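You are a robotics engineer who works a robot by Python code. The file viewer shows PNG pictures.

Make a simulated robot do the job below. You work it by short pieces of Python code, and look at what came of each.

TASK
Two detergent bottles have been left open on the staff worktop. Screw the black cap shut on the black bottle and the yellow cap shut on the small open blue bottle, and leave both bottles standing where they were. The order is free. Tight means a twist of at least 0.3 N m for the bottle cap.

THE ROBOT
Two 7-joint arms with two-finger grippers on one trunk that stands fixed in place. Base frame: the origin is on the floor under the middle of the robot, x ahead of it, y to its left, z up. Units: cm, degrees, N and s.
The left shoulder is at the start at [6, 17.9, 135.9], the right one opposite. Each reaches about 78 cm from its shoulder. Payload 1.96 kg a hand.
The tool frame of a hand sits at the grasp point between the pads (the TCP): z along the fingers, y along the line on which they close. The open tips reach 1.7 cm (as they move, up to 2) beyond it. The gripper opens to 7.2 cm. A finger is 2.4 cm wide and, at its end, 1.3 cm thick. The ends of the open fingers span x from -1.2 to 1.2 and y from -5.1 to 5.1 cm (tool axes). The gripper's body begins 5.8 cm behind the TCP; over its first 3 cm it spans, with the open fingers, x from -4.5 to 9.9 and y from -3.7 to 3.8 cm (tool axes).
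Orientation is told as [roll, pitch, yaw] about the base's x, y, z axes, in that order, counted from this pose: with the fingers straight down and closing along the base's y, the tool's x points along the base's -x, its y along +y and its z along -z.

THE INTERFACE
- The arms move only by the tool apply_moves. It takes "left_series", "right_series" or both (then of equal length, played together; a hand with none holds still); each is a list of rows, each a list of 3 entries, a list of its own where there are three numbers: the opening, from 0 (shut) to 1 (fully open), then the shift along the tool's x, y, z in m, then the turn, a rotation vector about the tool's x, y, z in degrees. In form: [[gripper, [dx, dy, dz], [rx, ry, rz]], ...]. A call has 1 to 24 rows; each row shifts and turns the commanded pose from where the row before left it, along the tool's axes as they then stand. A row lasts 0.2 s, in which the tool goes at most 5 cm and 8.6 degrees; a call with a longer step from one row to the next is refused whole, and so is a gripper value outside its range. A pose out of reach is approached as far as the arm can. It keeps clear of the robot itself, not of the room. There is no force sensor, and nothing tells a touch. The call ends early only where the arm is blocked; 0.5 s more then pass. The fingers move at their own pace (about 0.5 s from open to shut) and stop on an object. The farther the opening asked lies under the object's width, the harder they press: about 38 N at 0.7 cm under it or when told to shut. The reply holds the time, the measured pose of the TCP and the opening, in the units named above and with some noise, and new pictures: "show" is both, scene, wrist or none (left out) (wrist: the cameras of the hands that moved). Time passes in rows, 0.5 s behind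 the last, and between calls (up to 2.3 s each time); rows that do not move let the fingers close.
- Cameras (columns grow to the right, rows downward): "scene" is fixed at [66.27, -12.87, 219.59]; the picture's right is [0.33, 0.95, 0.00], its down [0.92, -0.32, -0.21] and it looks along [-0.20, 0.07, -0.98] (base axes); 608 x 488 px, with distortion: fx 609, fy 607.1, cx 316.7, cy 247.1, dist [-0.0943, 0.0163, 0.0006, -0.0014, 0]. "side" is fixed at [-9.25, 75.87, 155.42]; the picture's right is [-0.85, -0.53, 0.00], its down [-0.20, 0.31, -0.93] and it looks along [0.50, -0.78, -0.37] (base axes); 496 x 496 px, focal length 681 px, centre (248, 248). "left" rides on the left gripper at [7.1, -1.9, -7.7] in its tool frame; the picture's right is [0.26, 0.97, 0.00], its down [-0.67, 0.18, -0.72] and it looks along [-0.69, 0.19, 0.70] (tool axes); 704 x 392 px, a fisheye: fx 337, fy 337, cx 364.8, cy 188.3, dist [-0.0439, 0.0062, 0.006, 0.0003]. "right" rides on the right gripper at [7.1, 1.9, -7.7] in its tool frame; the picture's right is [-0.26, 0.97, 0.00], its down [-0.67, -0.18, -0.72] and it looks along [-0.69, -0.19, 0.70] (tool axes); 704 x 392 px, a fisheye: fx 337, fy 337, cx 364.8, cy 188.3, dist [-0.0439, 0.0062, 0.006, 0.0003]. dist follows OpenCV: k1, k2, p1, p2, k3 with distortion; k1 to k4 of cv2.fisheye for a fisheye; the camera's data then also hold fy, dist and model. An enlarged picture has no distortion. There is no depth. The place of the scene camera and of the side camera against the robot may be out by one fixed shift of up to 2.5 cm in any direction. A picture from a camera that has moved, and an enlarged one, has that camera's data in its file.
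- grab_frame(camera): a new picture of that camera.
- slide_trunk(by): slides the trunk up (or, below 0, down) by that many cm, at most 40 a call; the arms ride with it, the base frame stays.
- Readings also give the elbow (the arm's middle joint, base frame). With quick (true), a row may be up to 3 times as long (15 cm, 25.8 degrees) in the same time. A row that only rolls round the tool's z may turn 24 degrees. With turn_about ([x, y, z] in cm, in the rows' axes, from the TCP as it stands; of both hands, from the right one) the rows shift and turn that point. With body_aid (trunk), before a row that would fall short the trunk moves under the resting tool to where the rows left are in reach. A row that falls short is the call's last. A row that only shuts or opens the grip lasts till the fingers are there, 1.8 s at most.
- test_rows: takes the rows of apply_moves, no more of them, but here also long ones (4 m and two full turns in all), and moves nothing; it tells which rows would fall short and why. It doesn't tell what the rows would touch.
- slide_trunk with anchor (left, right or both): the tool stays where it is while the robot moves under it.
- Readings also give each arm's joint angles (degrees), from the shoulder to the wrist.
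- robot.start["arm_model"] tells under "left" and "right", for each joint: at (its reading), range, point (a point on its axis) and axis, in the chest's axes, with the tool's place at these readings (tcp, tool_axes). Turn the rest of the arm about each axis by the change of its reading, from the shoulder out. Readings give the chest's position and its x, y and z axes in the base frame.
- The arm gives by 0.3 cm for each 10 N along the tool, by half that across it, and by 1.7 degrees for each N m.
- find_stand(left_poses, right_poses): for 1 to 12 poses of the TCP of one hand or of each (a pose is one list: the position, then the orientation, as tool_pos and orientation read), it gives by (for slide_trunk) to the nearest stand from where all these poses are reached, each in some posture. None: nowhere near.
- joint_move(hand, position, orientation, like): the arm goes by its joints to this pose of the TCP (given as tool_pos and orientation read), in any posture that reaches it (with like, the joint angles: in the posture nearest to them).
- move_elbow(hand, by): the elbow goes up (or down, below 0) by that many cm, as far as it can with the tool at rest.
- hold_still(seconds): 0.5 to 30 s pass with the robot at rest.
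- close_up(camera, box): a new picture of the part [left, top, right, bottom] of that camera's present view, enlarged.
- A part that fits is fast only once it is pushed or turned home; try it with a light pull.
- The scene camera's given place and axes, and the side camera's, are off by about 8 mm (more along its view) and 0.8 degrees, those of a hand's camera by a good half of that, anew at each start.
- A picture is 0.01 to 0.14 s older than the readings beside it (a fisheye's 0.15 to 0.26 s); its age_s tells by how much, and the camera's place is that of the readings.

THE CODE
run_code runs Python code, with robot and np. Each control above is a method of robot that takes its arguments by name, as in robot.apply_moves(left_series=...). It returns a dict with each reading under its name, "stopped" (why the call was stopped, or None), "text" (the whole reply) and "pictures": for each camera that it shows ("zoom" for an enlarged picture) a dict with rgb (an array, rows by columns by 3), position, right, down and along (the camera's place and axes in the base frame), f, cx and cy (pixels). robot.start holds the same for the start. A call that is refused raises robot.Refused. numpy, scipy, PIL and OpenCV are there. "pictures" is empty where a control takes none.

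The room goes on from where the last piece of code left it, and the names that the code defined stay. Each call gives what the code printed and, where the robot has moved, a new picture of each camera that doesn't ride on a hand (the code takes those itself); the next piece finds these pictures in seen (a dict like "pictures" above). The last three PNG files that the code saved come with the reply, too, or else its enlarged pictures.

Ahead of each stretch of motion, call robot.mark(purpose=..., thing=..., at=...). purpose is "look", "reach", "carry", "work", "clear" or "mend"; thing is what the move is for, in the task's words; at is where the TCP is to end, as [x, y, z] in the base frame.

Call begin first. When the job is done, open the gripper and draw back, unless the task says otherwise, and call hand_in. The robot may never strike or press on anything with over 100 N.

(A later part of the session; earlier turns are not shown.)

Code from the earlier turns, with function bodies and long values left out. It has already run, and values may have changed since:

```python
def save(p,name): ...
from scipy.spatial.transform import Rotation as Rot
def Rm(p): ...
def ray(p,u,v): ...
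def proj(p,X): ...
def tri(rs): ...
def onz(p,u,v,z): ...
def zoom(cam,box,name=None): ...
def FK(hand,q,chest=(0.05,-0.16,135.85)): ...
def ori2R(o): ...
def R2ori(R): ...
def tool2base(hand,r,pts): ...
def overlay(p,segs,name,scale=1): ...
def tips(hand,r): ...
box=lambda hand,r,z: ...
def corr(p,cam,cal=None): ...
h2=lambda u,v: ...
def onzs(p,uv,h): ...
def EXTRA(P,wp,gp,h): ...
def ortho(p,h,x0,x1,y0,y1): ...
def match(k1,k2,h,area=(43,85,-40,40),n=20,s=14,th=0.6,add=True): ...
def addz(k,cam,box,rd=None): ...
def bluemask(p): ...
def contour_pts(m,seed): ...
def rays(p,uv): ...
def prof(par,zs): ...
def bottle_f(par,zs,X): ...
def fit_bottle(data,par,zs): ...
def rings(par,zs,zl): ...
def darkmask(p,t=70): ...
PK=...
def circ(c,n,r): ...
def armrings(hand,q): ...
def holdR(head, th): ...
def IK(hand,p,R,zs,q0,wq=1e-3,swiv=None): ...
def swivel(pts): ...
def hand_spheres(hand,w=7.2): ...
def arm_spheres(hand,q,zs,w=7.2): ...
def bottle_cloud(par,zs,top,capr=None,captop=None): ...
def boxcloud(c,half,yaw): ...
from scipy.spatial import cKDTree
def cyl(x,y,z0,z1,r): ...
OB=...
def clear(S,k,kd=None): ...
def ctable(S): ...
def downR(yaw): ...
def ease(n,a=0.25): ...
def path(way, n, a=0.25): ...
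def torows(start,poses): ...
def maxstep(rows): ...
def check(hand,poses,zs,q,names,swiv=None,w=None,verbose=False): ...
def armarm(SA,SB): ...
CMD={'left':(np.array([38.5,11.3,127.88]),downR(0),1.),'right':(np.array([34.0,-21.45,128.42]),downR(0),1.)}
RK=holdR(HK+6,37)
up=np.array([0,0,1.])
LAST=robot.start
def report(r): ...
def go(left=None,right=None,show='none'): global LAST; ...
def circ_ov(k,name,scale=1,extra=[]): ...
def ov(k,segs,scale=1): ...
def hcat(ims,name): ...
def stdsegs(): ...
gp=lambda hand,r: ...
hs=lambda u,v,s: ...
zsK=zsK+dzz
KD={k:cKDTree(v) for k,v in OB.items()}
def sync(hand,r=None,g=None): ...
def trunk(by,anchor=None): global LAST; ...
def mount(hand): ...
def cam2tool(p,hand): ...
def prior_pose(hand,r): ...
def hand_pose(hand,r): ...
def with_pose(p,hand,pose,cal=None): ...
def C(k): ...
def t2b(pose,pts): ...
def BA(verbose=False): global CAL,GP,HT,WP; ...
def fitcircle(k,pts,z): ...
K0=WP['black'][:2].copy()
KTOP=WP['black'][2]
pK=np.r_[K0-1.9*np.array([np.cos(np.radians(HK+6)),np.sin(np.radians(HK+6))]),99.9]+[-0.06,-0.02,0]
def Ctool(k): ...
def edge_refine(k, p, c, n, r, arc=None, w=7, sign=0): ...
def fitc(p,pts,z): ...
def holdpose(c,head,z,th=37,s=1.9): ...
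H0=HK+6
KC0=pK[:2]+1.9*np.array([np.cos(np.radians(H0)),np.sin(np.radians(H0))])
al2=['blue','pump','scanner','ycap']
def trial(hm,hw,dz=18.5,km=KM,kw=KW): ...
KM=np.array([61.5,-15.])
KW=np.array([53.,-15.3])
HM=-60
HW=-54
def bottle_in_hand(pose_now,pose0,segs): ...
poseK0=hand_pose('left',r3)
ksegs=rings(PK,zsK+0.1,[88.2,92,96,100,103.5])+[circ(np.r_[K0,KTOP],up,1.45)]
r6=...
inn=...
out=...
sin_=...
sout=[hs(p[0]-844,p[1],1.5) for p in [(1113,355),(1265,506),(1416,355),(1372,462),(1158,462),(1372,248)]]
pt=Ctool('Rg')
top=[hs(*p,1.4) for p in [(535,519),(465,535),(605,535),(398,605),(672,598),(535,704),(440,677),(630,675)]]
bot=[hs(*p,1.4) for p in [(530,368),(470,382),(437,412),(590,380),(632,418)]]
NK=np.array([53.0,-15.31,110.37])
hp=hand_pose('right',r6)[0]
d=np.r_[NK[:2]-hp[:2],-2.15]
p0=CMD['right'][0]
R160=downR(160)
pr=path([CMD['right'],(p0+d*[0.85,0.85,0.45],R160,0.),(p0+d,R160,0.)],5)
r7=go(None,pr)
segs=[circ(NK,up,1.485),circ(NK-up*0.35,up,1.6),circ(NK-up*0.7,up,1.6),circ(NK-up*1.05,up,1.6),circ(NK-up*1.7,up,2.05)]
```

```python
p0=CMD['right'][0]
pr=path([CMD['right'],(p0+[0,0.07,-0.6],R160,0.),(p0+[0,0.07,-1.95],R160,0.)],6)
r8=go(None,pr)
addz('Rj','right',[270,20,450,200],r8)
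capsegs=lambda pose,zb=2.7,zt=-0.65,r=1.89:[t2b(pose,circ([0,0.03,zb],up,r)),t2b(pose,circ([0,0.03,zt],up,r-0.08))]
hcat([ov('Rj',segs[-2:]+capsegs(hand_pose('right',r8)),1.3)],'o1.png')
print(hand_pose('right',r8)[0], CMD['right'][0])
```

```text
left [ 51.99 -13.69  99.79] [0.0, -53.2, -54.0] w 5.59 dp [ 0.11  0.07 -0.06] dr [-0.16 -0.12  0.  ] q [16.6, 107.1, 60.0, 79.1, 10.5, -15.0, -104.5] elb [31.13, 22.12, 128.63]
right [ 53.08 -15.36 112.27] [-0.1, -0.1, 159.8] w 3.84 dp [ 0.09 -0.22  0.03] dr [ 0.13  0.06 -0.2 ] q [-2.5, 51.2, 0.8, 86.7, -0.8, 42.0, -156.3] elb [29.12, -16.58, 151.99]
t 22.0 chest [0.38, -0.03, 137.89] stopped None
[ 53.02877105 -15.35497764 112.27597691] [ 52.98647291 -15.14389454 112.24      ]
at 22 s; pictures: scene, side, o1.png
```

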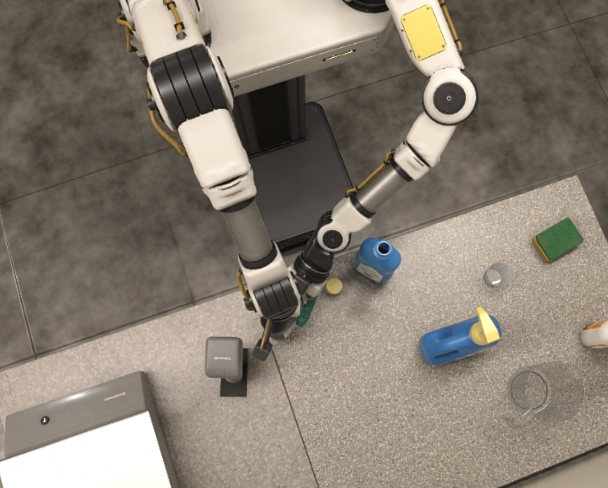

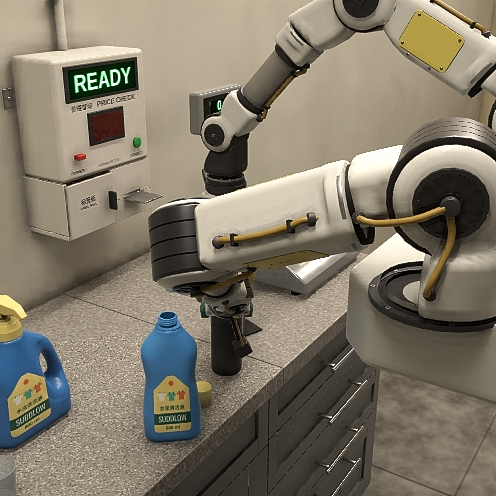

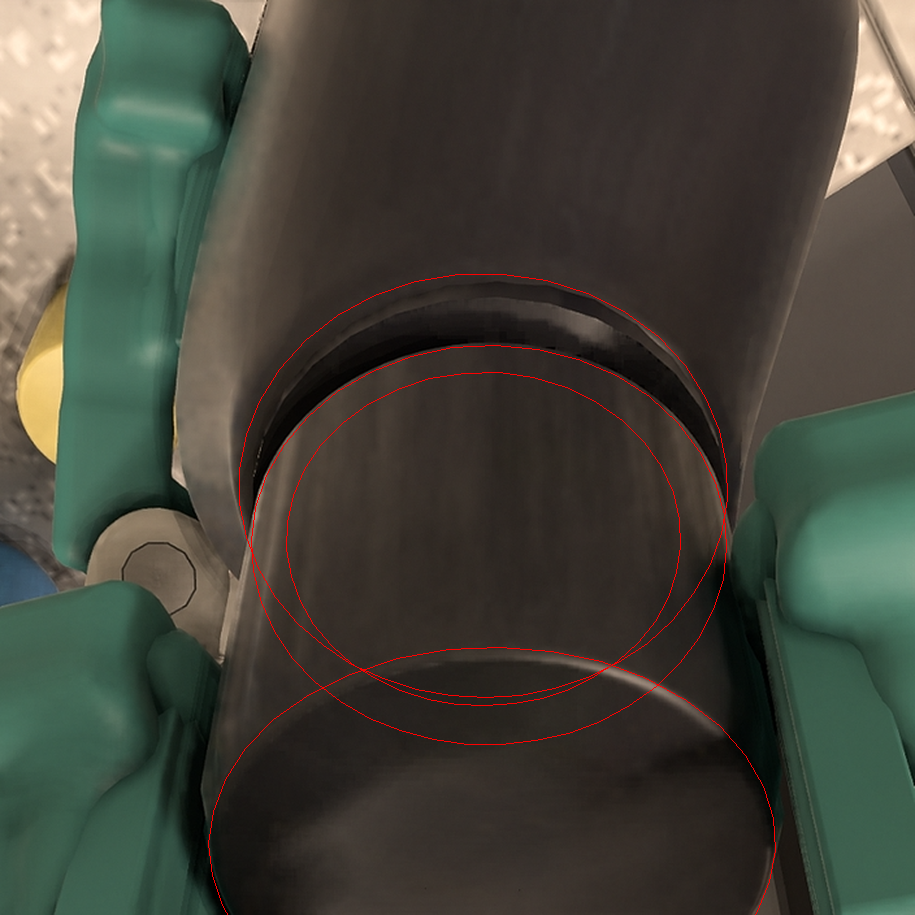

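```python
def fkpose(hand,r):
    p,T,_,_=FK(hand,r[hand+'_joint angles'],(0.38,-0.03,137.88)); return p,T
for r in (r6,r7,r8):
    for h in('left','right'):
        p,T=fkpose(h,r); print(h,p.round(2),R2ori(T).round(2),r[h+'_tool_pos'],r[h+'_orientation'])
for k,pts in [('Ri',[(485,181),(300,268),(640,238),(265,375),(700,350),(400,193),(560,192)]),('Rj',[(487,297),(400,308),(570,305),(330,348),(640,343),(275,420),(700,415)])]:
    pt=Ctool(k); P=[hs(*p,1.3) for p in pts]
    for z in ([5.0,5.2,5.4] if k=='Ri' else [3.2,3.4,3.6]): print(k,z,fitc(pt,P,z))
```

```text
left [ 51.97 -13.72 100.07] [ -0.07 -53.38 -53.89] [52.01, -13.69, 99.78] [-0.3, -53.3, -53.9]
right [ 49.91 -17.03 116.41] [ -0.28  -0.21 160.02] [49.93, -17.02, 116.08] [-0.2, -0.2, 160.0]
left [ 51.95 -13.69 100.09] [-2.000e-02 -5.342e+01 -5.396e+01] [51.99, -13.68, 99.78] [-0.3, -53.3, -53.9]
right [ 52.95 -15.32 114.25] [-2.5000e-01  1.2000e-01  1.5991e+02] [52.97, -15.38, 114.04] [-0.2, -0.2, 159.8]
left [ 51.99 -13.64 100.01] [  0.28 -53.38 -54.16] [51.99, -13.69, 99.79] [0.0, -53.2, -54.0]
right [ 52.97 -15.29 112.43] [-1.3000e-01  6.0000e-02  1.5989e+02] [53.08, -15.36, 112.27] [-0.1, -0.1, 159.8]
Ri 5.0 (array([0.182, 0.037]), np.float64(1.957), np.float64(0.017))
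Ri 5.2 (array([0.075, 0.009]), np.float64(1.989), np.float64(0.017))
Ri 5.4 (array([-0.032, -0.019]), np.float64(2.021), np.float64(0.017))
Rj 3.2 (array([0.163, 0.067]), np.float64(1.863), np.float64(0.023))
Rj 3.4 (array([0.037, 0.034]), np.float64(1.898), np.float64(0.024))
Rj 3.6 (array([-0.089,  0.002]), np.float64(1.934), np.float64(0.024))
at 22 s; pictures: none, as the robot has not moved
```

```python
YAW={'right':160.}
def turn(hand,deg,drop,step=20.,g=0.):
    n=int(np.ceil(abs(deg)/step)); p0=CMD[hand][0]; y0=YAW[hand]
    poses=[(p0-up*drop*(i+1)/n,downR(y0-deg*(i+1)/n),g) for i in range(n)]
    try: r=go(**{hand:poses})
    except robot.Refused as e:
        print('refused',e)
        s=8.; poses=[(p0-up*drop,downR(y0-min(s,deg)),g)]
        n=int(np.ceil((deg-s)/step)); poses+=[(p0-up*drop,downR(y0-s-(deg-s)*(i+1)/n),g) for i in range(n)]
        r=go(**{hand:poses})
    YAW[hand]=y0-deg; return r
pp=[(CMD['right'][0]-up*0.3*(i+1)/17,downR(160-20*(i+1)),0.) for i in range(17)]
print(robot.test_rows(right_series=torows(CMD['right'],pp))['text'])
qb,SB=check('right',pp,137.9,LAST['right_joint angles'],al2,w=3.9); print(armarm([arm_spheres('left',LAST['left_joint angles'],137.9,5.7)[0]]*len(SB),SB))
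robot.mark(purpose='work',thing='screw the black cap shut on the black bottle',at=[53.0,-15.3,111.8])
r9=turn('right',240,0.28)
print([l for l in r9['text'].split('\n') if 'allow' in l])
for h in('left','right'):
    p,T=fkpose(h,r9); print(h,p.round(2),R2ori(T).round(2))
addz('Rk','right',[270,20,450,200],r9); addz('Lg','left',[120,0,620,392],r9)
sg=bottle_in_hand(hand_pose('left',r9),poseK0,ksegs)
hcat([ov('Rk',segs[-1:]+capsegs(hand_pose('right',r9)),1.3),ov('Lg',sg,1.3)],'o1.png')
```

```text
every row is in reach
right err 0.0 {'blue': 15.1, 'pump': 22.9, 'scanner': 6.8, 'ycap': 21.5, 'table': 22.7} q [-35.  64. -46.  85.  53.  54. 153.] swiv 41
2.9
left [ 51.99 -13.68  99.77] [-0.3, -53.1, -53.8] w 5.59 dp [ 0.11  0.08 -0.08] dr [-0.19  0.09 -0.04] q [16.4, 106.6, 59.7, 79.2, 11.1, -14.8, -104.3] elb [31.7, 22.31, 128.46]
right [ 53.14 -15.22 111.9 ] [-0.1, 0.1, -79.9] w 3.84 dp [ 0.15 -0.08 -0.06] dr [0.08 0.12 0.1 ] q [-27.6, 57.9, -34.1, 86.3, 39.4, 48.4, 59.0] elb [28.43, -8.44, 150.05]
t 24.9 chest [0.39, -0.04, 137.86] stopped None
["right joints allow a turn about the tool's z of: [120.0, -280.0]"]
left [ 51.95 -13.67 100.09] [ -0.14 -53.18 -53.91]
right [ 52.95 -15.22 112.18] [-1.600e-01 -1.000e-02 -7.989e+01]
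at 25 s; pictures: scene, side, o1.png
```

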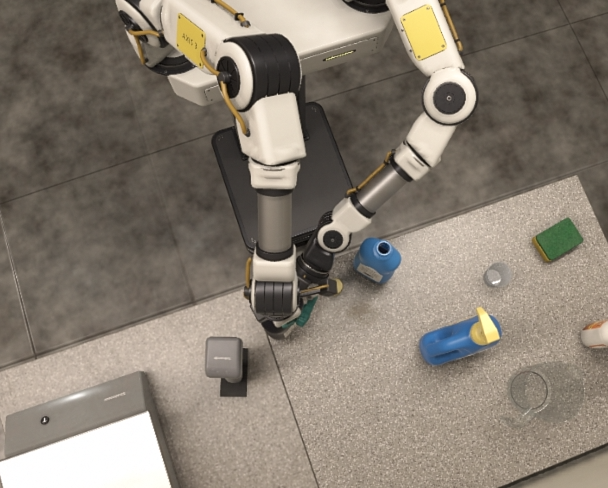

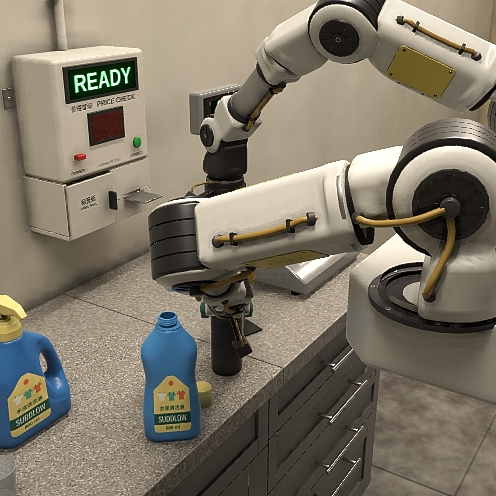

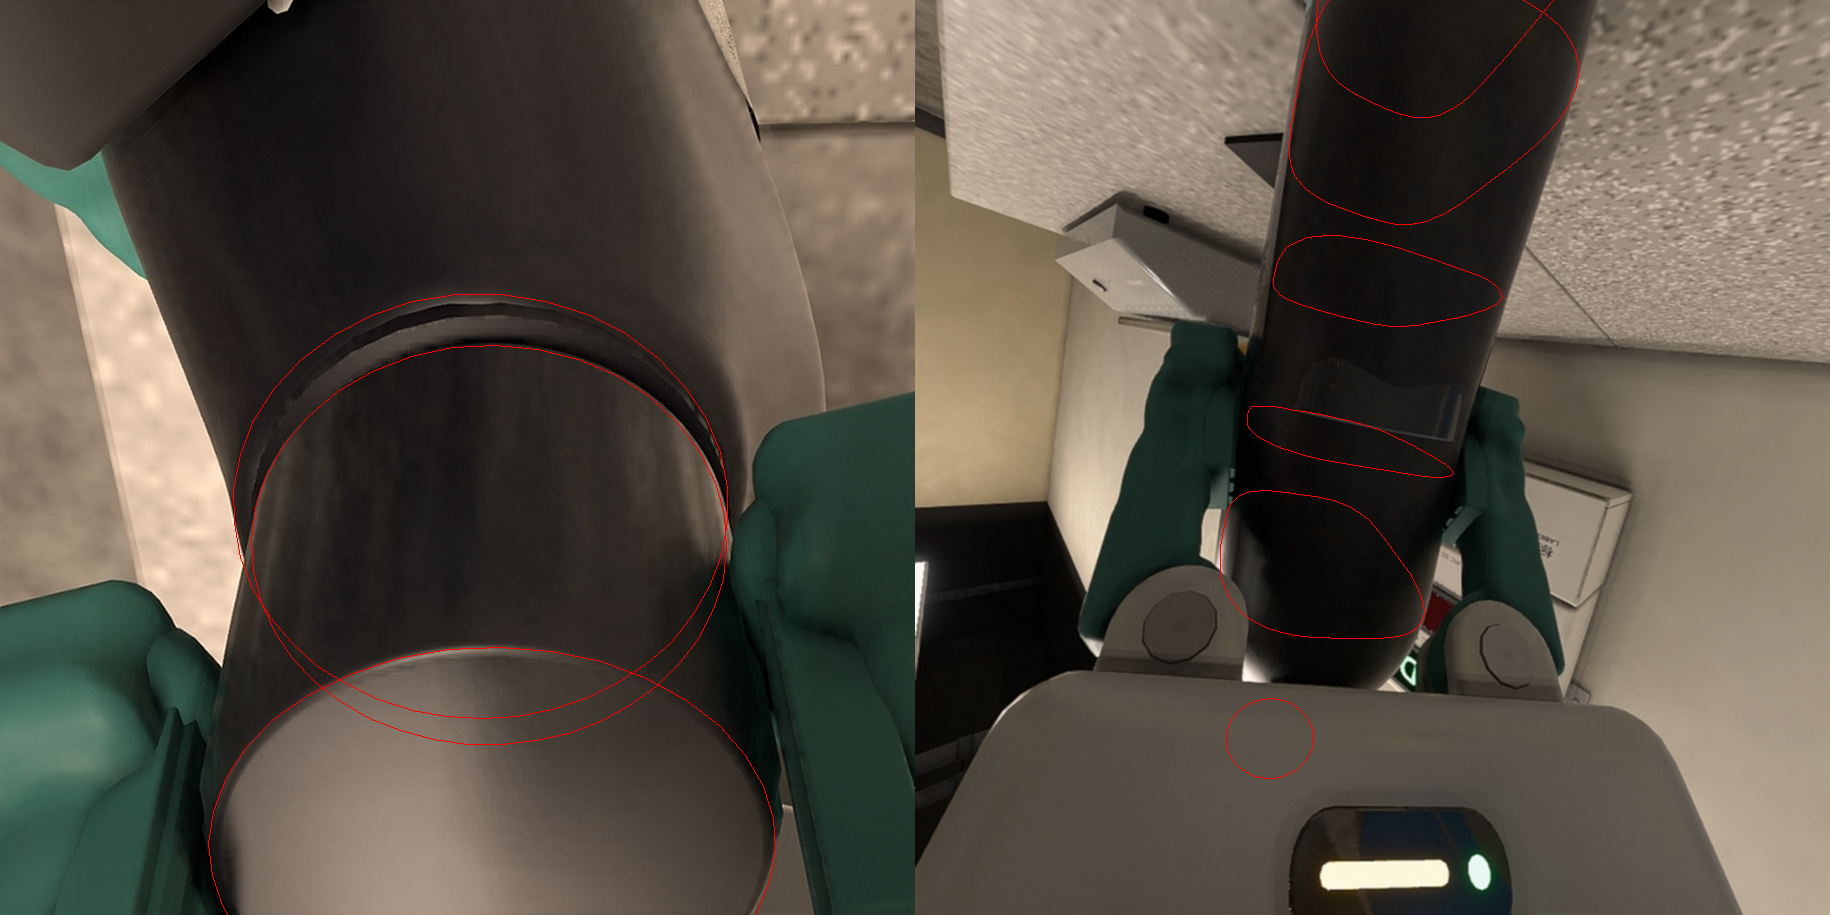

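```python
def gap(k,pts):
    pt=Ctool(k); P=[hs(*p,1.3) for p in pts]
    for z in [2.8,3.0,3.2]: print(k,z,fitc(pt,P,z))
gap('Rk',[(485,316),(400,328),(570,325),(330,366),(640,360)])
r10=turn('right',100,0.12)
print([l for l in r10['text'].split('\n') if 'allow' in l])
for h in('left','right'):
    p,T=fkpose(h,r10); print(h,p.round(2),R2ori(T).round(2))
addz('Rl','right',[270,20,450,200],r10); addz('Lh','left',[120,0,620,392],r10)
sg=bottle_in_hand(hand_pose('left',r10),poseK0,ksegs)
hcat([ov('Rl',segs[-1:]+capsegs(hand_pose('right',r10)),1.3),ov('Lh',sg,1.3)],'o1.png')
```

```text
Rk 2.8 (array([0.164, 0.068]), np.float64(1.901), np.float64(0.012))
Rk 3.0 (array([0.033, 0.034]), np.float64(1.938), np.float64(0.012))
Rk 3.2 (array([-0.098,  0.001]), np.float64(1.976), np.float64(0.013))
left [ 51.87 -13.7   99.72] [-0.1, -53.3, -54.0] w 5.59 dp [-0.01  0.06 -0.13] dr [-0.28 -0.13 -0.08] q [16.7, 107.2, 60.0, 79.2, 10.4, -14.9, -104.5] elb [31.29, 22.31, 128.35]
right [ 53.09 -15.32 111.96] [-0.2, 0.2, -180.0] w 3.84 dp [ 0.1  -0.18  0.12] dr [ 0.2 -0.2  0. ] q [-31.9, 60.7, -40.6, 86.8, 47.5, 50.4, 154.5] elb [28.38, -6.61, 148.75]
t 26.2 chest [0.39, 0.02, 137.98] stopped None
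["right joints allow a turn about the tool's z of: [20.0, -360.0]"]
left [ 51.89 -13.66  99.98] [  0.07 -53.4  -54.1 ]
right [ 52.95 -15.27 112.01] [-9.0000e-02  3.5000e-01 -1.7994e+02]
at 26 s; pictures: scene, side, o1.png
```

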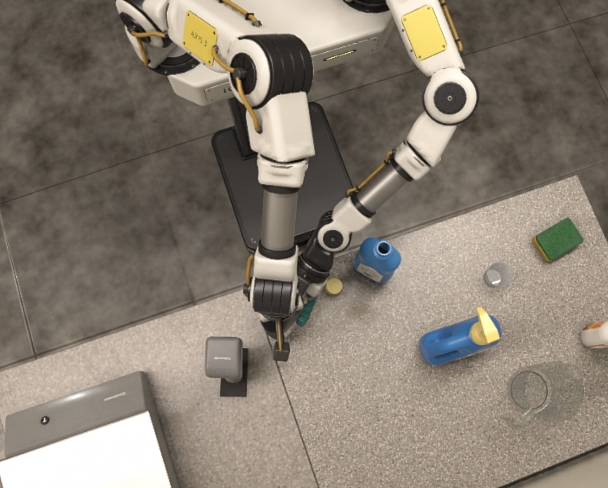

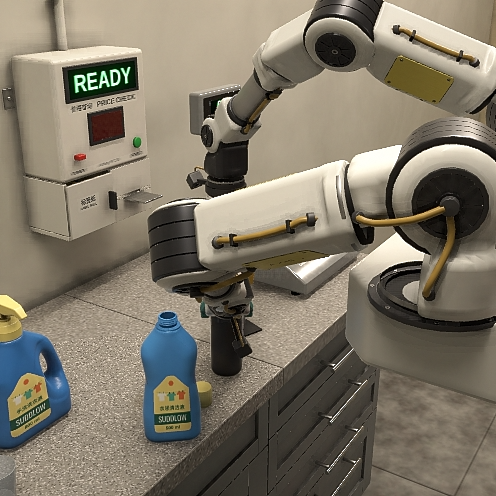

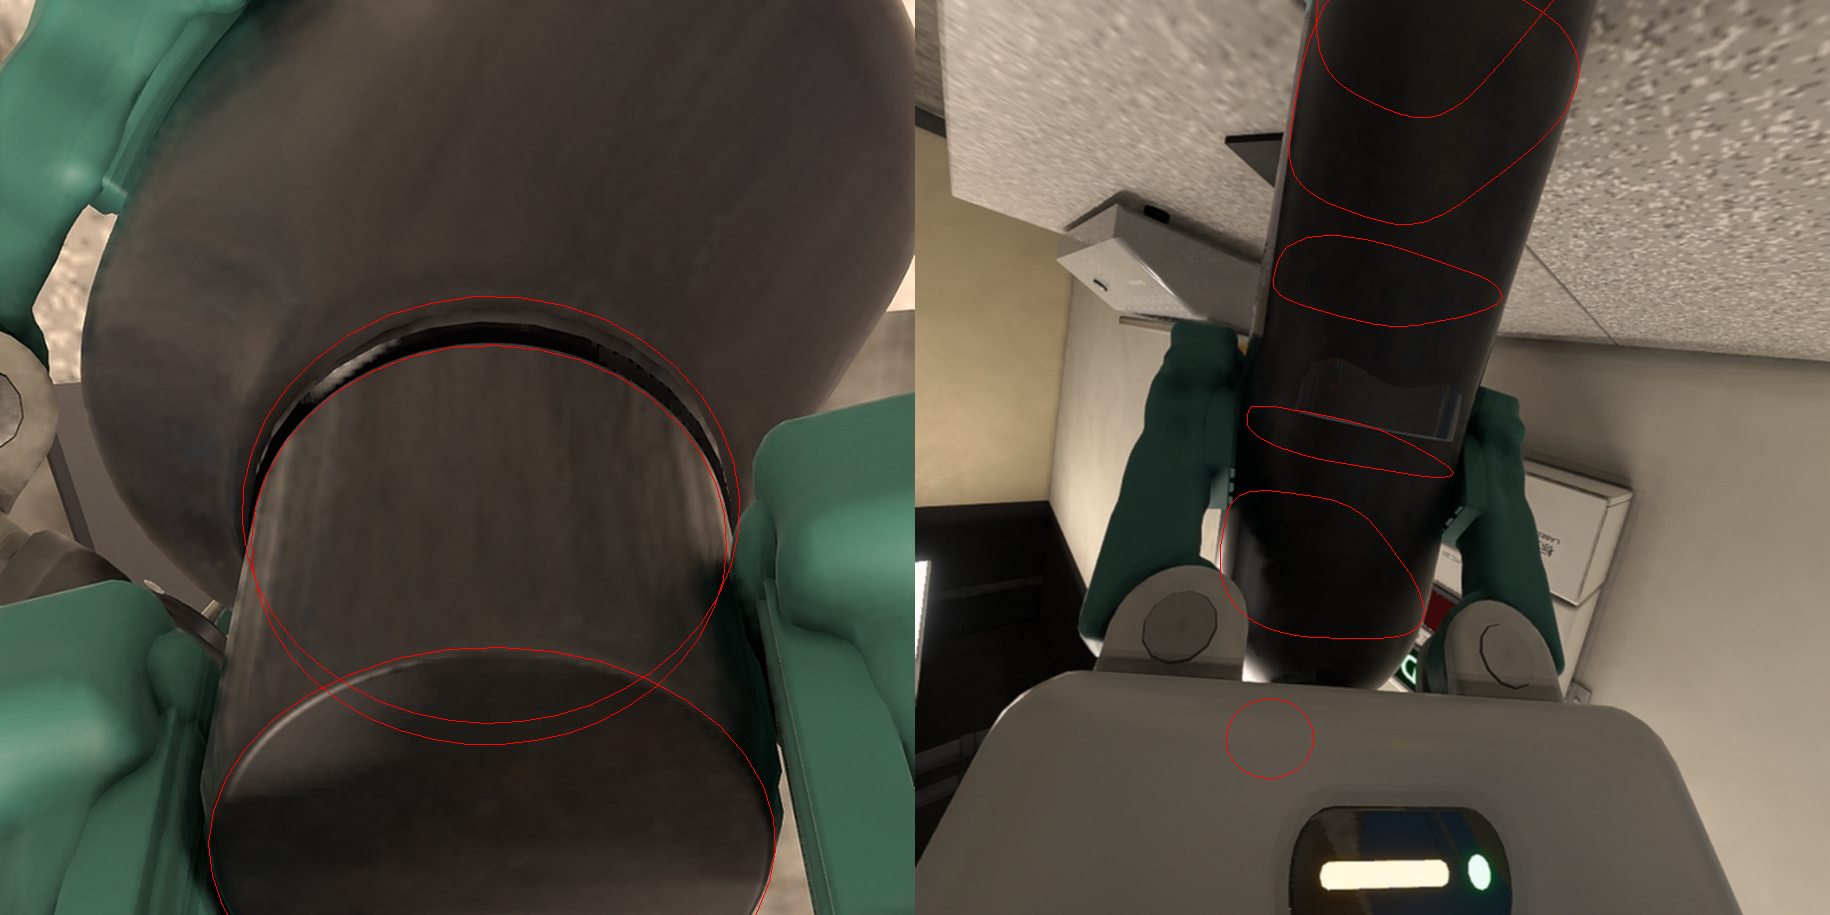

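```python
def regrip(hand,deg,gopen,gshut,dz=0.):
    p0=CMD[hand][0]+up*dz; y0=YAW[hand]; n=int(np.ceil(deg/22.))
    poses=[(CMD[hand][0],downR(y0),gopen)]+[(CMD[hand][0]+up*dz*(i+1)/n,downR(y0+deg*(i+1)/n),gopen) for i in range(n)]+[(p0,downR(y0+deg),gshut)]
    YAW[hand]=y0+deg; return go(**{hand:poses})
def lag(hand,r):
    a=np.degrees(Rot.from_matrix(ori2R(r[hand+'_orientation'])@CMD[hand][1].T).as_rotvec())[2]
    b=np.degrees(Rot.from_matrix(FK(hand,r[hand+'_joint angles'])[1]@CMD[hand][1].T).as_rotvec())[2]
    return round(a,2),round(b,2)
r11=regrip('right',260,0.72,0.46,dz=0.1)
print('lag',lag('right',r11))
addz('Rm','right',[270,20,450,200],r11)
LOG=[]
for deg in [60,30,30,30,30,30,30]:
    r=turn('right',deg,deg/360*0.4,step=15,g=0.46); l=lag('right',r); LOG.append((YAW['right'],l,lag('left',r))); print('LAG',LOG[-1])
    if r['stopped'] or max(l)>0.55: break
r12=LAST
addz('Rn','right',[270,20,450,200],r12); addz('Li','left',[120,0,620,392],r12)
sg=bottle_in_hand(hand_pose('left',r12),poseK0,ksegs)
hcat([ov('Rm',capsegs(hand_pose('right',r11))),ov('Rn',capsegs(hand_pose('right',r12))),ov('Li',sg)],'o1.png')
```

```text
left [ 51.9  -13.73  99.71] [-0.2, -53.1, -53.9] w 5.59 dp [ 0.02  0.03 -0.14] dr [-0.15  0.04 -0.06] q [16.5, 107.0, 59.8, 79.1, 10.7, -14.9, -104.4] elb [31.29, 22.31, 128.35]
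right [ 52.94 -15.13 111.92] [0.3, 0.3, 80.3] w 3.84 dp [-0.05  0.01 -0.02] dr [-0.24  0.35  0.3 ] q [6.3, 52.7, 13.1, 86.2, -15.6, 43.0, -67.0] elb [29.59, -19.91, 151.71]
t 30.7 chest [0.38, -0.02, 137.98] stopped None
lag (np.float64(0.3), np.float64(0.28))
left [ 51.89 -13.72  99.72] [-0.1, -53.3, -53.9] w 5.59 dp [ 0.01  0.04 -0.13] dr [-0.28 -0.13  0.02] q [16.6, 107.2, 60.0, 79.1, 10.4, -14.9, -104.5] elb [31.24, 22.51, 128.22]
right [ 52.98 -15.17 111.87] [0.1, -0.2, 20.3] w 3.84 dp [-0.01 -0.03 -0.  ] dr [ 0.16 -0.15  0.3 ] q [-2.6, 51.7, 0.7, 86.6, -0.5, 41.5, -16.9] elb [29.43, -16.51, 152.09]
t 31.8 chest [0.38, -0.0, 137.98] stopped None
LAG (20.0, (np.float64(0.3), np.float64(0.3)), (np.float64(0.02), np.float64(-0.06)))
left [ 51.88 -13.7   99.72] [-0.1, -53.4, -54.1] w 5.59 dp [-0.    0.06 -0.13] dr [-0.36 -0.19 -0.18] q [16.7, 107.2, 60.0, 79.1, 10.3, -14.6, -104.5] elb [30.88, 22.41, 128.49]
right [ 53.1  -15.2  111.95] [0.2, 0.1, -9.7] w 3.84 dp [ 0.11 -0.06  0.11] dr [0.21 0.06 0.3 ] q [-7.3, 52.0, -5.7, 86.4, 7.0, 41.8, 8.3] elb [29.07, -15.15, 152.1]
t 32.6 chest [0.37, -0.02, 137.98] stopped None
LAG (-10.0, (np.float64(0.3), np.float64(0.26)), (np.float64(-0.18), np.float64(-0.25)))
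left [ 51.9  -13.73  99.71] [-0.2, -53.1, -54.4] w 5.59 dp [ 0.02  0.03 -0.14] dr [-0.15  0.04 -0.56] q [16.3, 106.7, 59.5, 78.7, 10.9, -13.9, -104.5] elb [31.32, 22.24, 128.58]
right [ 53.04 -15.36 111.89] [-0.1, 0.2, -39.0] w 3.76 dp [ 0.05 -0.22  0.08] dr [0.05 0.22 1.  ] q [-11.9, 52.7, -12.0, 86.3, 14.3, 42.5, 33.1] elb [29.58, -13.89, 151.58]
t 33.5 chest [0.37, -0.01, 137.98] stopped None
LAG (-40.0, (np.float64(1.0), np.float64(0.81)), (np.float64(-0.56), np.float64(-0.69)))
at 34 s; pictures: scene, side
```

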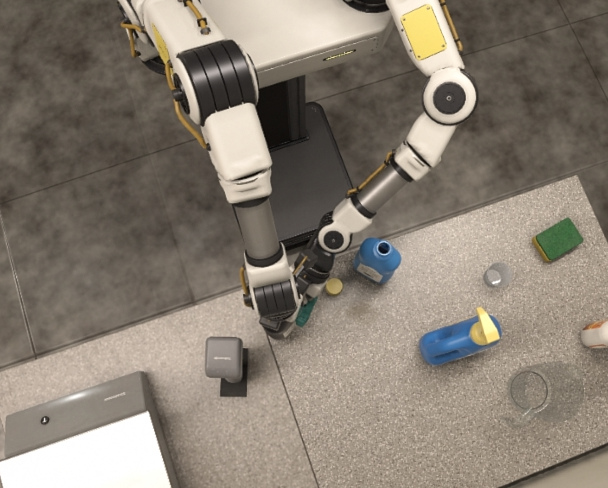

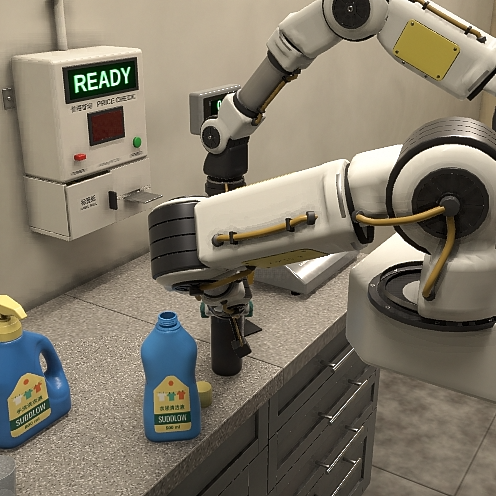

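```python
r13=turn('right',10,0.0,step=3.4,g=0.0); print('LAG',lag('right',r13),lag('left',r13))
addz('Ro','right',[270,20,450,200],r13); addz('Lj','left',[120,0,620,392],r13)
sg=bottle_in_hand(hand_pose('left',r13),poseK0,ksegs)
hcat([ov('Rn',[]),ov('Ro',[])],'o1.png'); hcat([ov('Li',sg),ov('Lj',sg)],'o2.png')
```

```text
left [ 51.91 -13.5   99.85] [0.1, -53.5, -55.8] w 5.59 dp [0.03 0.26 0.  ] dr [-0.37 -0.34 -1.72] q [16.6, 106.6, 59.4, 78.7, 10.4, -12.9, -104.9] elb [31.33, 22.28, 128.56]
right [ 53.01 -15.32 111.89] [-0.1, 0.3, -48.0] w 3.85 dp [ 0.02 -0.18  0.08] dr [0.16 0.27 2.  ] q [-13.3, 52.9, -13.9, 86.4, 16.4, 42.9, 40.6] elb [29.09, -13.2, 151.55]
t 34.5 chest [0.4, -0.0, 137.98] stopped None
LAG (np.float64(2.0), np.float64(2.0)) (np.float64(-1.72), np.float64(-1.7))
at 34 s; pictures: scene, side, o1.png, o2.png
```

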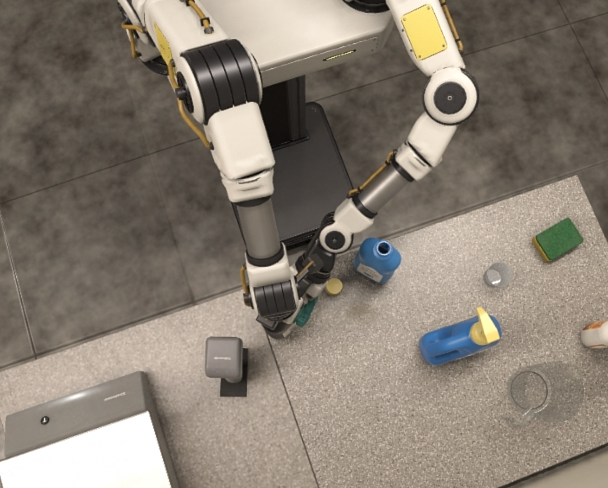

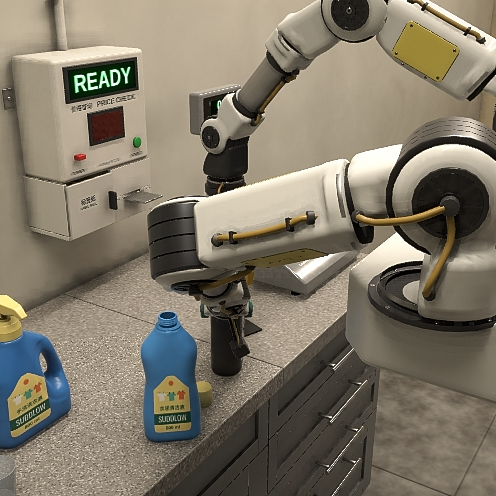

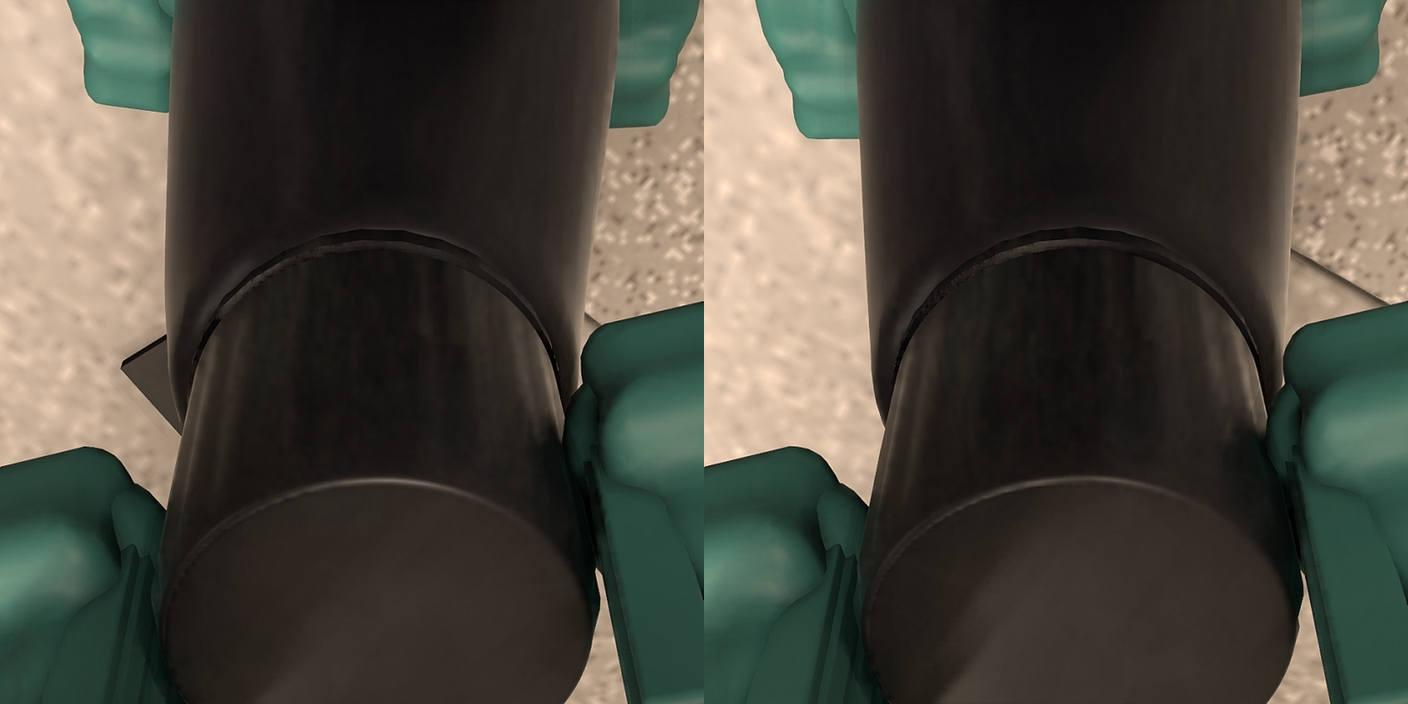

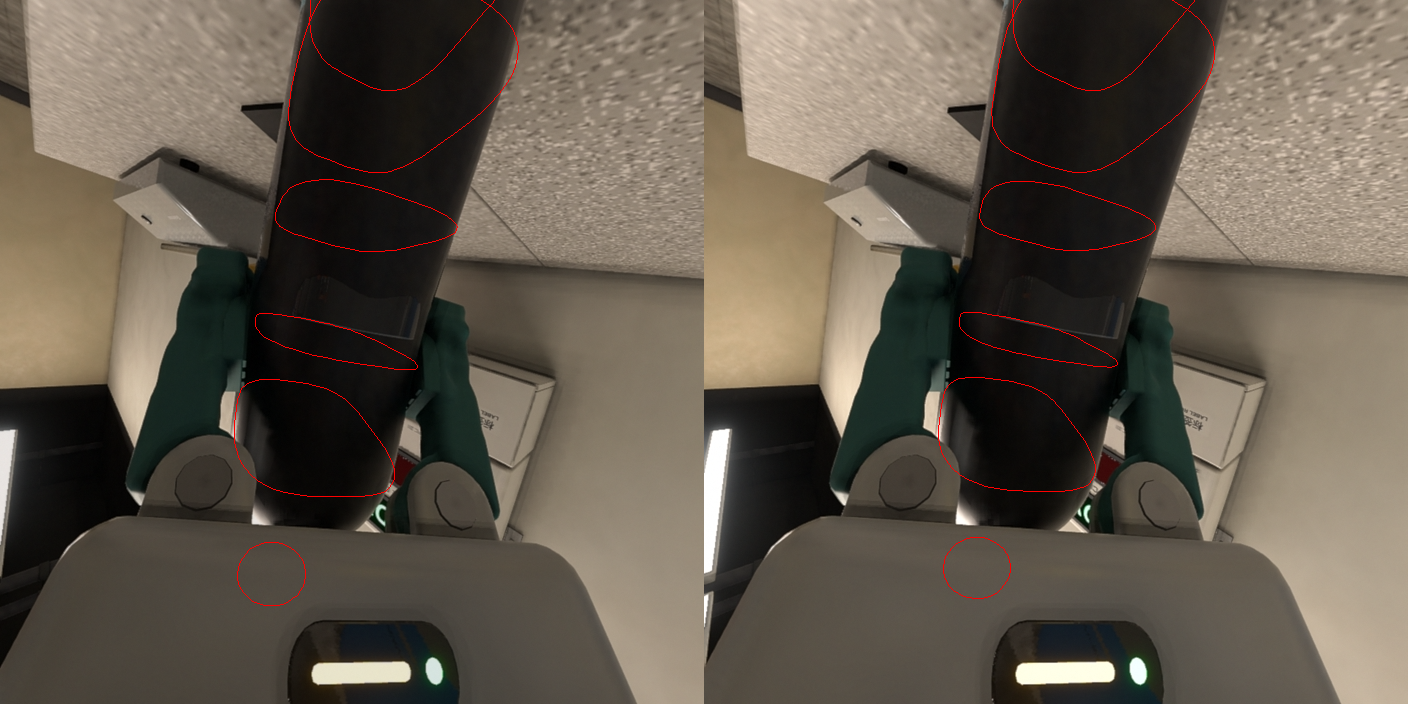

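```python
OB['black']=bottle_cloud(PK,zsK,KTOP,1.9,112.6); KD['black']=cKDTree(OB['black'])
p0,Rn,_=CMD['right']
pr1=[(p0,Rn,0.85)]+path([(p0,Rn,0.85),(p0+[-0.3,0,4.6],Rn,0.85)],4)
park=(np.array([40,-19,117.5]),holdR(15,65),1.0)
pr2=path([pr1[-1],(p0+[-5,-1.5,5.3],downR(-25),0.9),park],13)
pl2=[CMD['left']]*2+path([CMD['left'],(*holdpose(KW+[0.3,0],HW,101.0),0.),(*holdpose(KM,HM,101.3),0.)],11)
qb,SB=check('right',pr1+pr2,137.9,LAST['right_joint angles'],al2,w=6.2)
qa,SA=check('left',[CMD['left']]*5+pl2,137.9,LAST['left_joint angles'],al2,w=5.7); print(armarm(SA,SB),maxstep(torows(pr1[-1],pr2)))
zz=np.linspace(0,18.4,8)
qa,SA=check('left',[pl2[-1]]*8,137.9-zz,qa,al2,w=5.7); qb,SB=check('right',[(park[0]-up*d,park[1],1) for d in zz],137.9-zz,qb,al2); print(armarm(SA,SB))
pl3=path([pl2[-1],(*holdpose(KC0+[-0.3,-0.1],H0+0.5,101.0),0.),(pK,RK,0.)],9)
qa,SA=check('left',pl3,119.5,qa,al2,w=5.7)
t=robot.test_rows(left_series=torows(CMD['left'],[CMD['left']]*5+pl2),right_series=torows(CMD['right'],pr1+pr2)); print(t['text'])
if 'every row is in reach' in t['text']:
    robot.mark(purpose='clear',thing='black cap',at=park[0].tolist())
    r14=go(None,pr1)
    addz('Rp','right',[270,0,450,180],r14)
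    robot.mark(purpose='carry',thing='black bottle back to where it stood',at=pK.round(1).tolist())
    r15=go(pl2,pr2)
    addz('Rq','right',[130,0,630,392],r15); addz('d13','side',[130,230,250,400],r15)
    sg=bottle_in_hand(hand_pose('left',r15),poseK0,ksegs)
    hcat([ov('Rp',[]),ov('Rq',sg)],'o1.png')
```

```text
right err 0.0 {'blue': 15.2, 'pump': 23.8, 'scanner': 7.7, 'ycap': 21.8, 'table': 22.6} q [ 36.  21.  29. 140.   0.  -2. -25.] swiv -10
left err 0.0 {'blue': 2.8, 'pump': 13.6, 'scanner': 6.5, 'ycap': 7.8, 'table': 9.1} q [ -1. 101.  48.  45.  20.  14. -96.] swiv 54
4.7 (np.float64(1.33), np.float64(6.74))
left err 0.0 {'blue': 2.9, 'pump': 13.6, 'scanner': 7.3, 'ycap': 7.9, 'table': 10.5} q [  4.  66.  40.  73.  26.  13. -80.] swiv 37
right err 0.0 {'blue': 18.0, 'pump': 34.5, 'scanner': 11.7, 'ycap': 15.1, 'table': 10.1} q [ 36.  21.  29. 140.   0.  -2. -25.] swiv -10
13.7
left err 0.0 {'blue': 2.9, 'pump': 6.0, 'scanner': 7.7, 'ycap': 7.9, 'table': 9.1} q [ -3.  82.  36.  38.  20.  43. -83.] swiv 36
every row is in reach
left [ 51.94 -13.68  99.86] [0.0, -53.3, -54.0] w 5.59 dp [0.06 0.08 0.01] dr [-0.24 -0.18  0.  ] q [16.6, 107.2, 60.0, 79.1, 10.4, -15.0, -104.5] elb [31.33, 22.16, 128.39]
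right [ 52.82 -15.26 116.49] [-0.2, 0.3, -50.1] w 6.09 dp [ 0.13 -0.12  0.08] dr [ 0.1   0.35 -0.1 ] q [-14.7, 46.3, -15.7, 88.6, 15.5, 47.4, 43.2] elb [27.46, -13.16, 154.22]
t 36.6 chest [0.37, -0.01, 137.98] stopped None
left [ 60.56 -13.32 101.24] [-0.1, -53.0, -59.9] w 5.59 dp [ 0.01  0.03 -0.06] dr [-0.03  0.05  0.02] q [0.0, 101.0, 48.8, 47.3, 18.7, 12.6, -96.3] elb [31.97, 15.36, 130.5]
right [ 40.03 -19.08 117.6 ] [0.3, -24.8, 14.7] w 7.11 dp [ 0.03 -0.08  0.1 ] dr [ 0.21  0.26 -0.17] q [38.0, 20.9, 31.4, 140.6, 7.1, -1.4, -32.5] elb [17.06, -24.16, 162.29]
t 40.2 chest [0.35, -0.09, 137.85] stopped None
at 40 s; pictures: scene, side, o1.png
```

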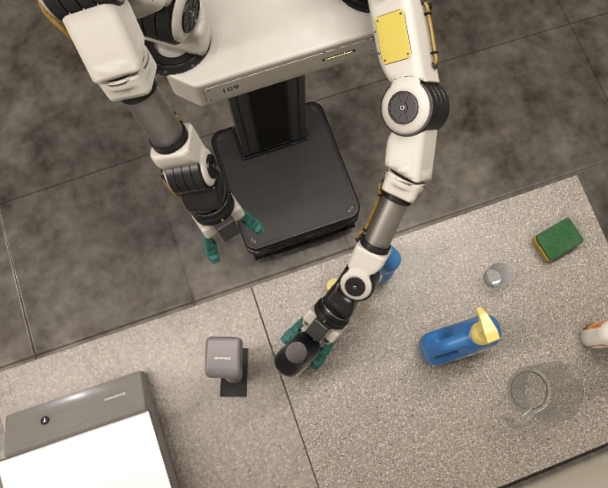

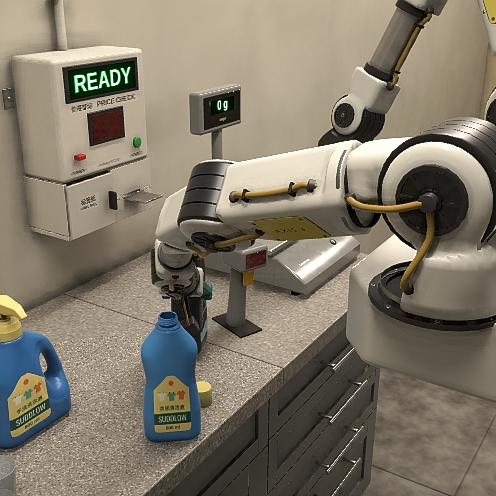

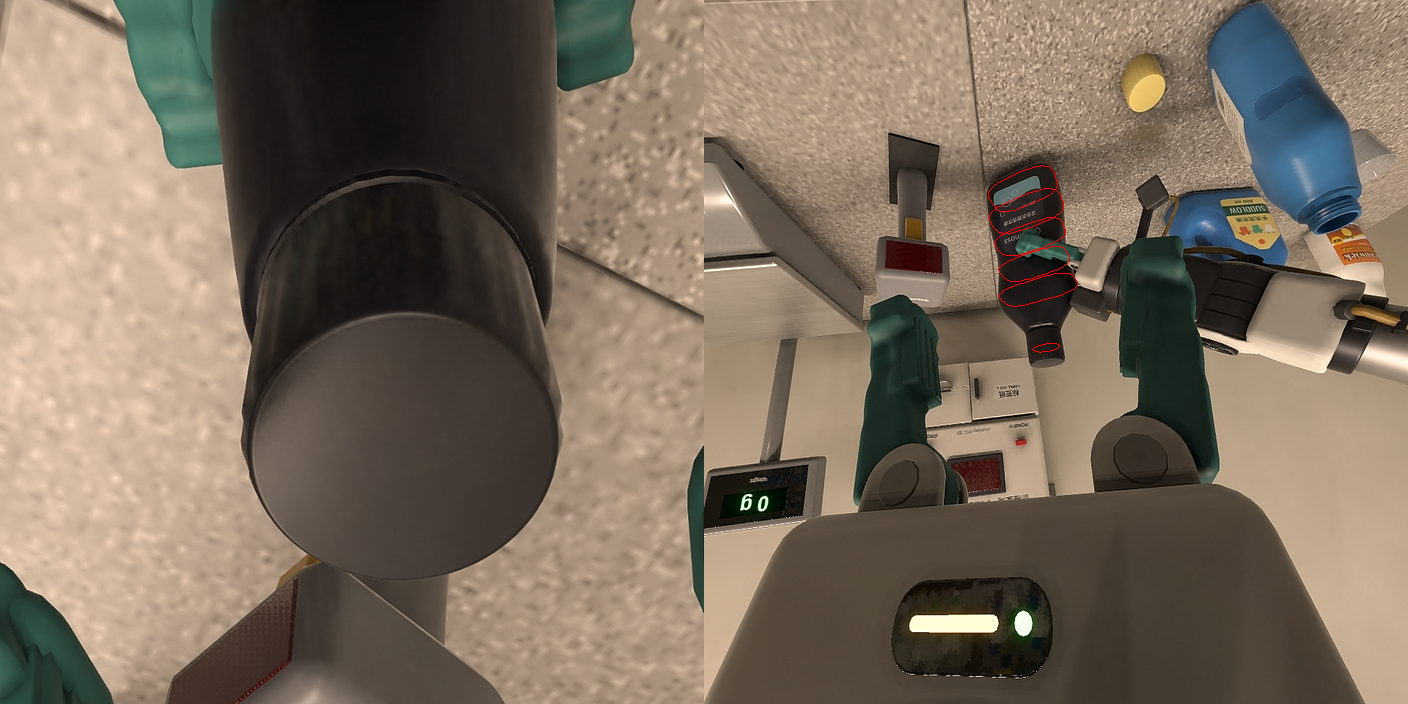

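```python
b=path([CMD['left'],(CMD['left'][0]+up*18.4,CMD['left'][1],0.)],14)
pl3=path([CMD['left'],(*holdpose(KC0+[-0.3,-0.1],H0+0.5,101.0),0.),(pK-up*0.03,RK,0.)],9)
t=robot.test_rows(left_series=torows(CMD['left'],b+[(p+up*18.4,R,g) for p,R,g in pl3])); print(t['text'])
if 'every row is in reach' in t['text']:
    r16=trunk(-18.4,'left')
    qa,SA=check('left',pl3,119.5,LAST['left_joint angles'],al2,w=5.7)
    t=robot.test_rows(left_series=torows(CMD['left'],pl3)); print(t['text'])
    if 'every row is in reach' in t['text'] and not r16['stopped']:
        r17=go(pl3)
        addz('s21','scene',[270,280,440,420],r17); addz('Rr','right',[250,40,520,300],r17)
        ov('s21',ksegs[-2:],1.5).save('o1.png'); ov('Rr',ksegs,1.3).save('o2.png')
```

```text
every row is in reach
left [ 60.55 -13.32 101.29] [-0.1, -53.0, -59.9] w 5.59 dp [ 0.    0.03 -0.01] dr [-0.03  0.05  0.02] q [3.0, 65.3, 39.0, 74.4, 31.0, 12.6, -84.1] elb [31.82, 17.33, 128.59]
right [ 39.96 -19.11  99.22] [0.4, -24.7, 14.8] w 7.11 dp [-0.04 -0.11  0.08] dr [ 0.27  0.38 -0.03] q [38.4, 20.9, 31.7, 140.5, 12.3, -1.2, -37.8] elb [16.71, -23.98, 143.65]
t 43.6 chest [0.38, -0.04, 119.49] stopped None
left err 0.0 {'blue': 3.0, 'pump': 6.0, 'scanner': 7.7, 'ycap': 7.9, 'table': 9.1} q [ -4.  81.  33.  38.  24.  43. -85.] swiv 32
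every row is in reach
left [ 65.44 -11.2   99.79] [0.4, -52.9, -72.6] w 5.59 dp [ 0.12 -0.03 -0.08] dr [ 0.17 -0.2   0.32] q [-3.0, 79.6, 33.3, 41.2, 24.2, 41.0, -85.2] elb [32.67, 14.5, 121.75]
right [ 39.98 -19.1   99.2 ] [0.4, -24.7, 14.8] w 7.11 dp [-0.02 -0.1   0.06] dr [ 0.27  0.38 -0.03] q [38.4, 20.9, 31.8, 140.6, 12.3, -1.3, -37.8] elb [16.71, -23.98, 143.65]
t 45.7 chest [0.42, -0.03, 119.5] stopped None
at 46 s; pictures: scene, side, o1.png, o2.png
```

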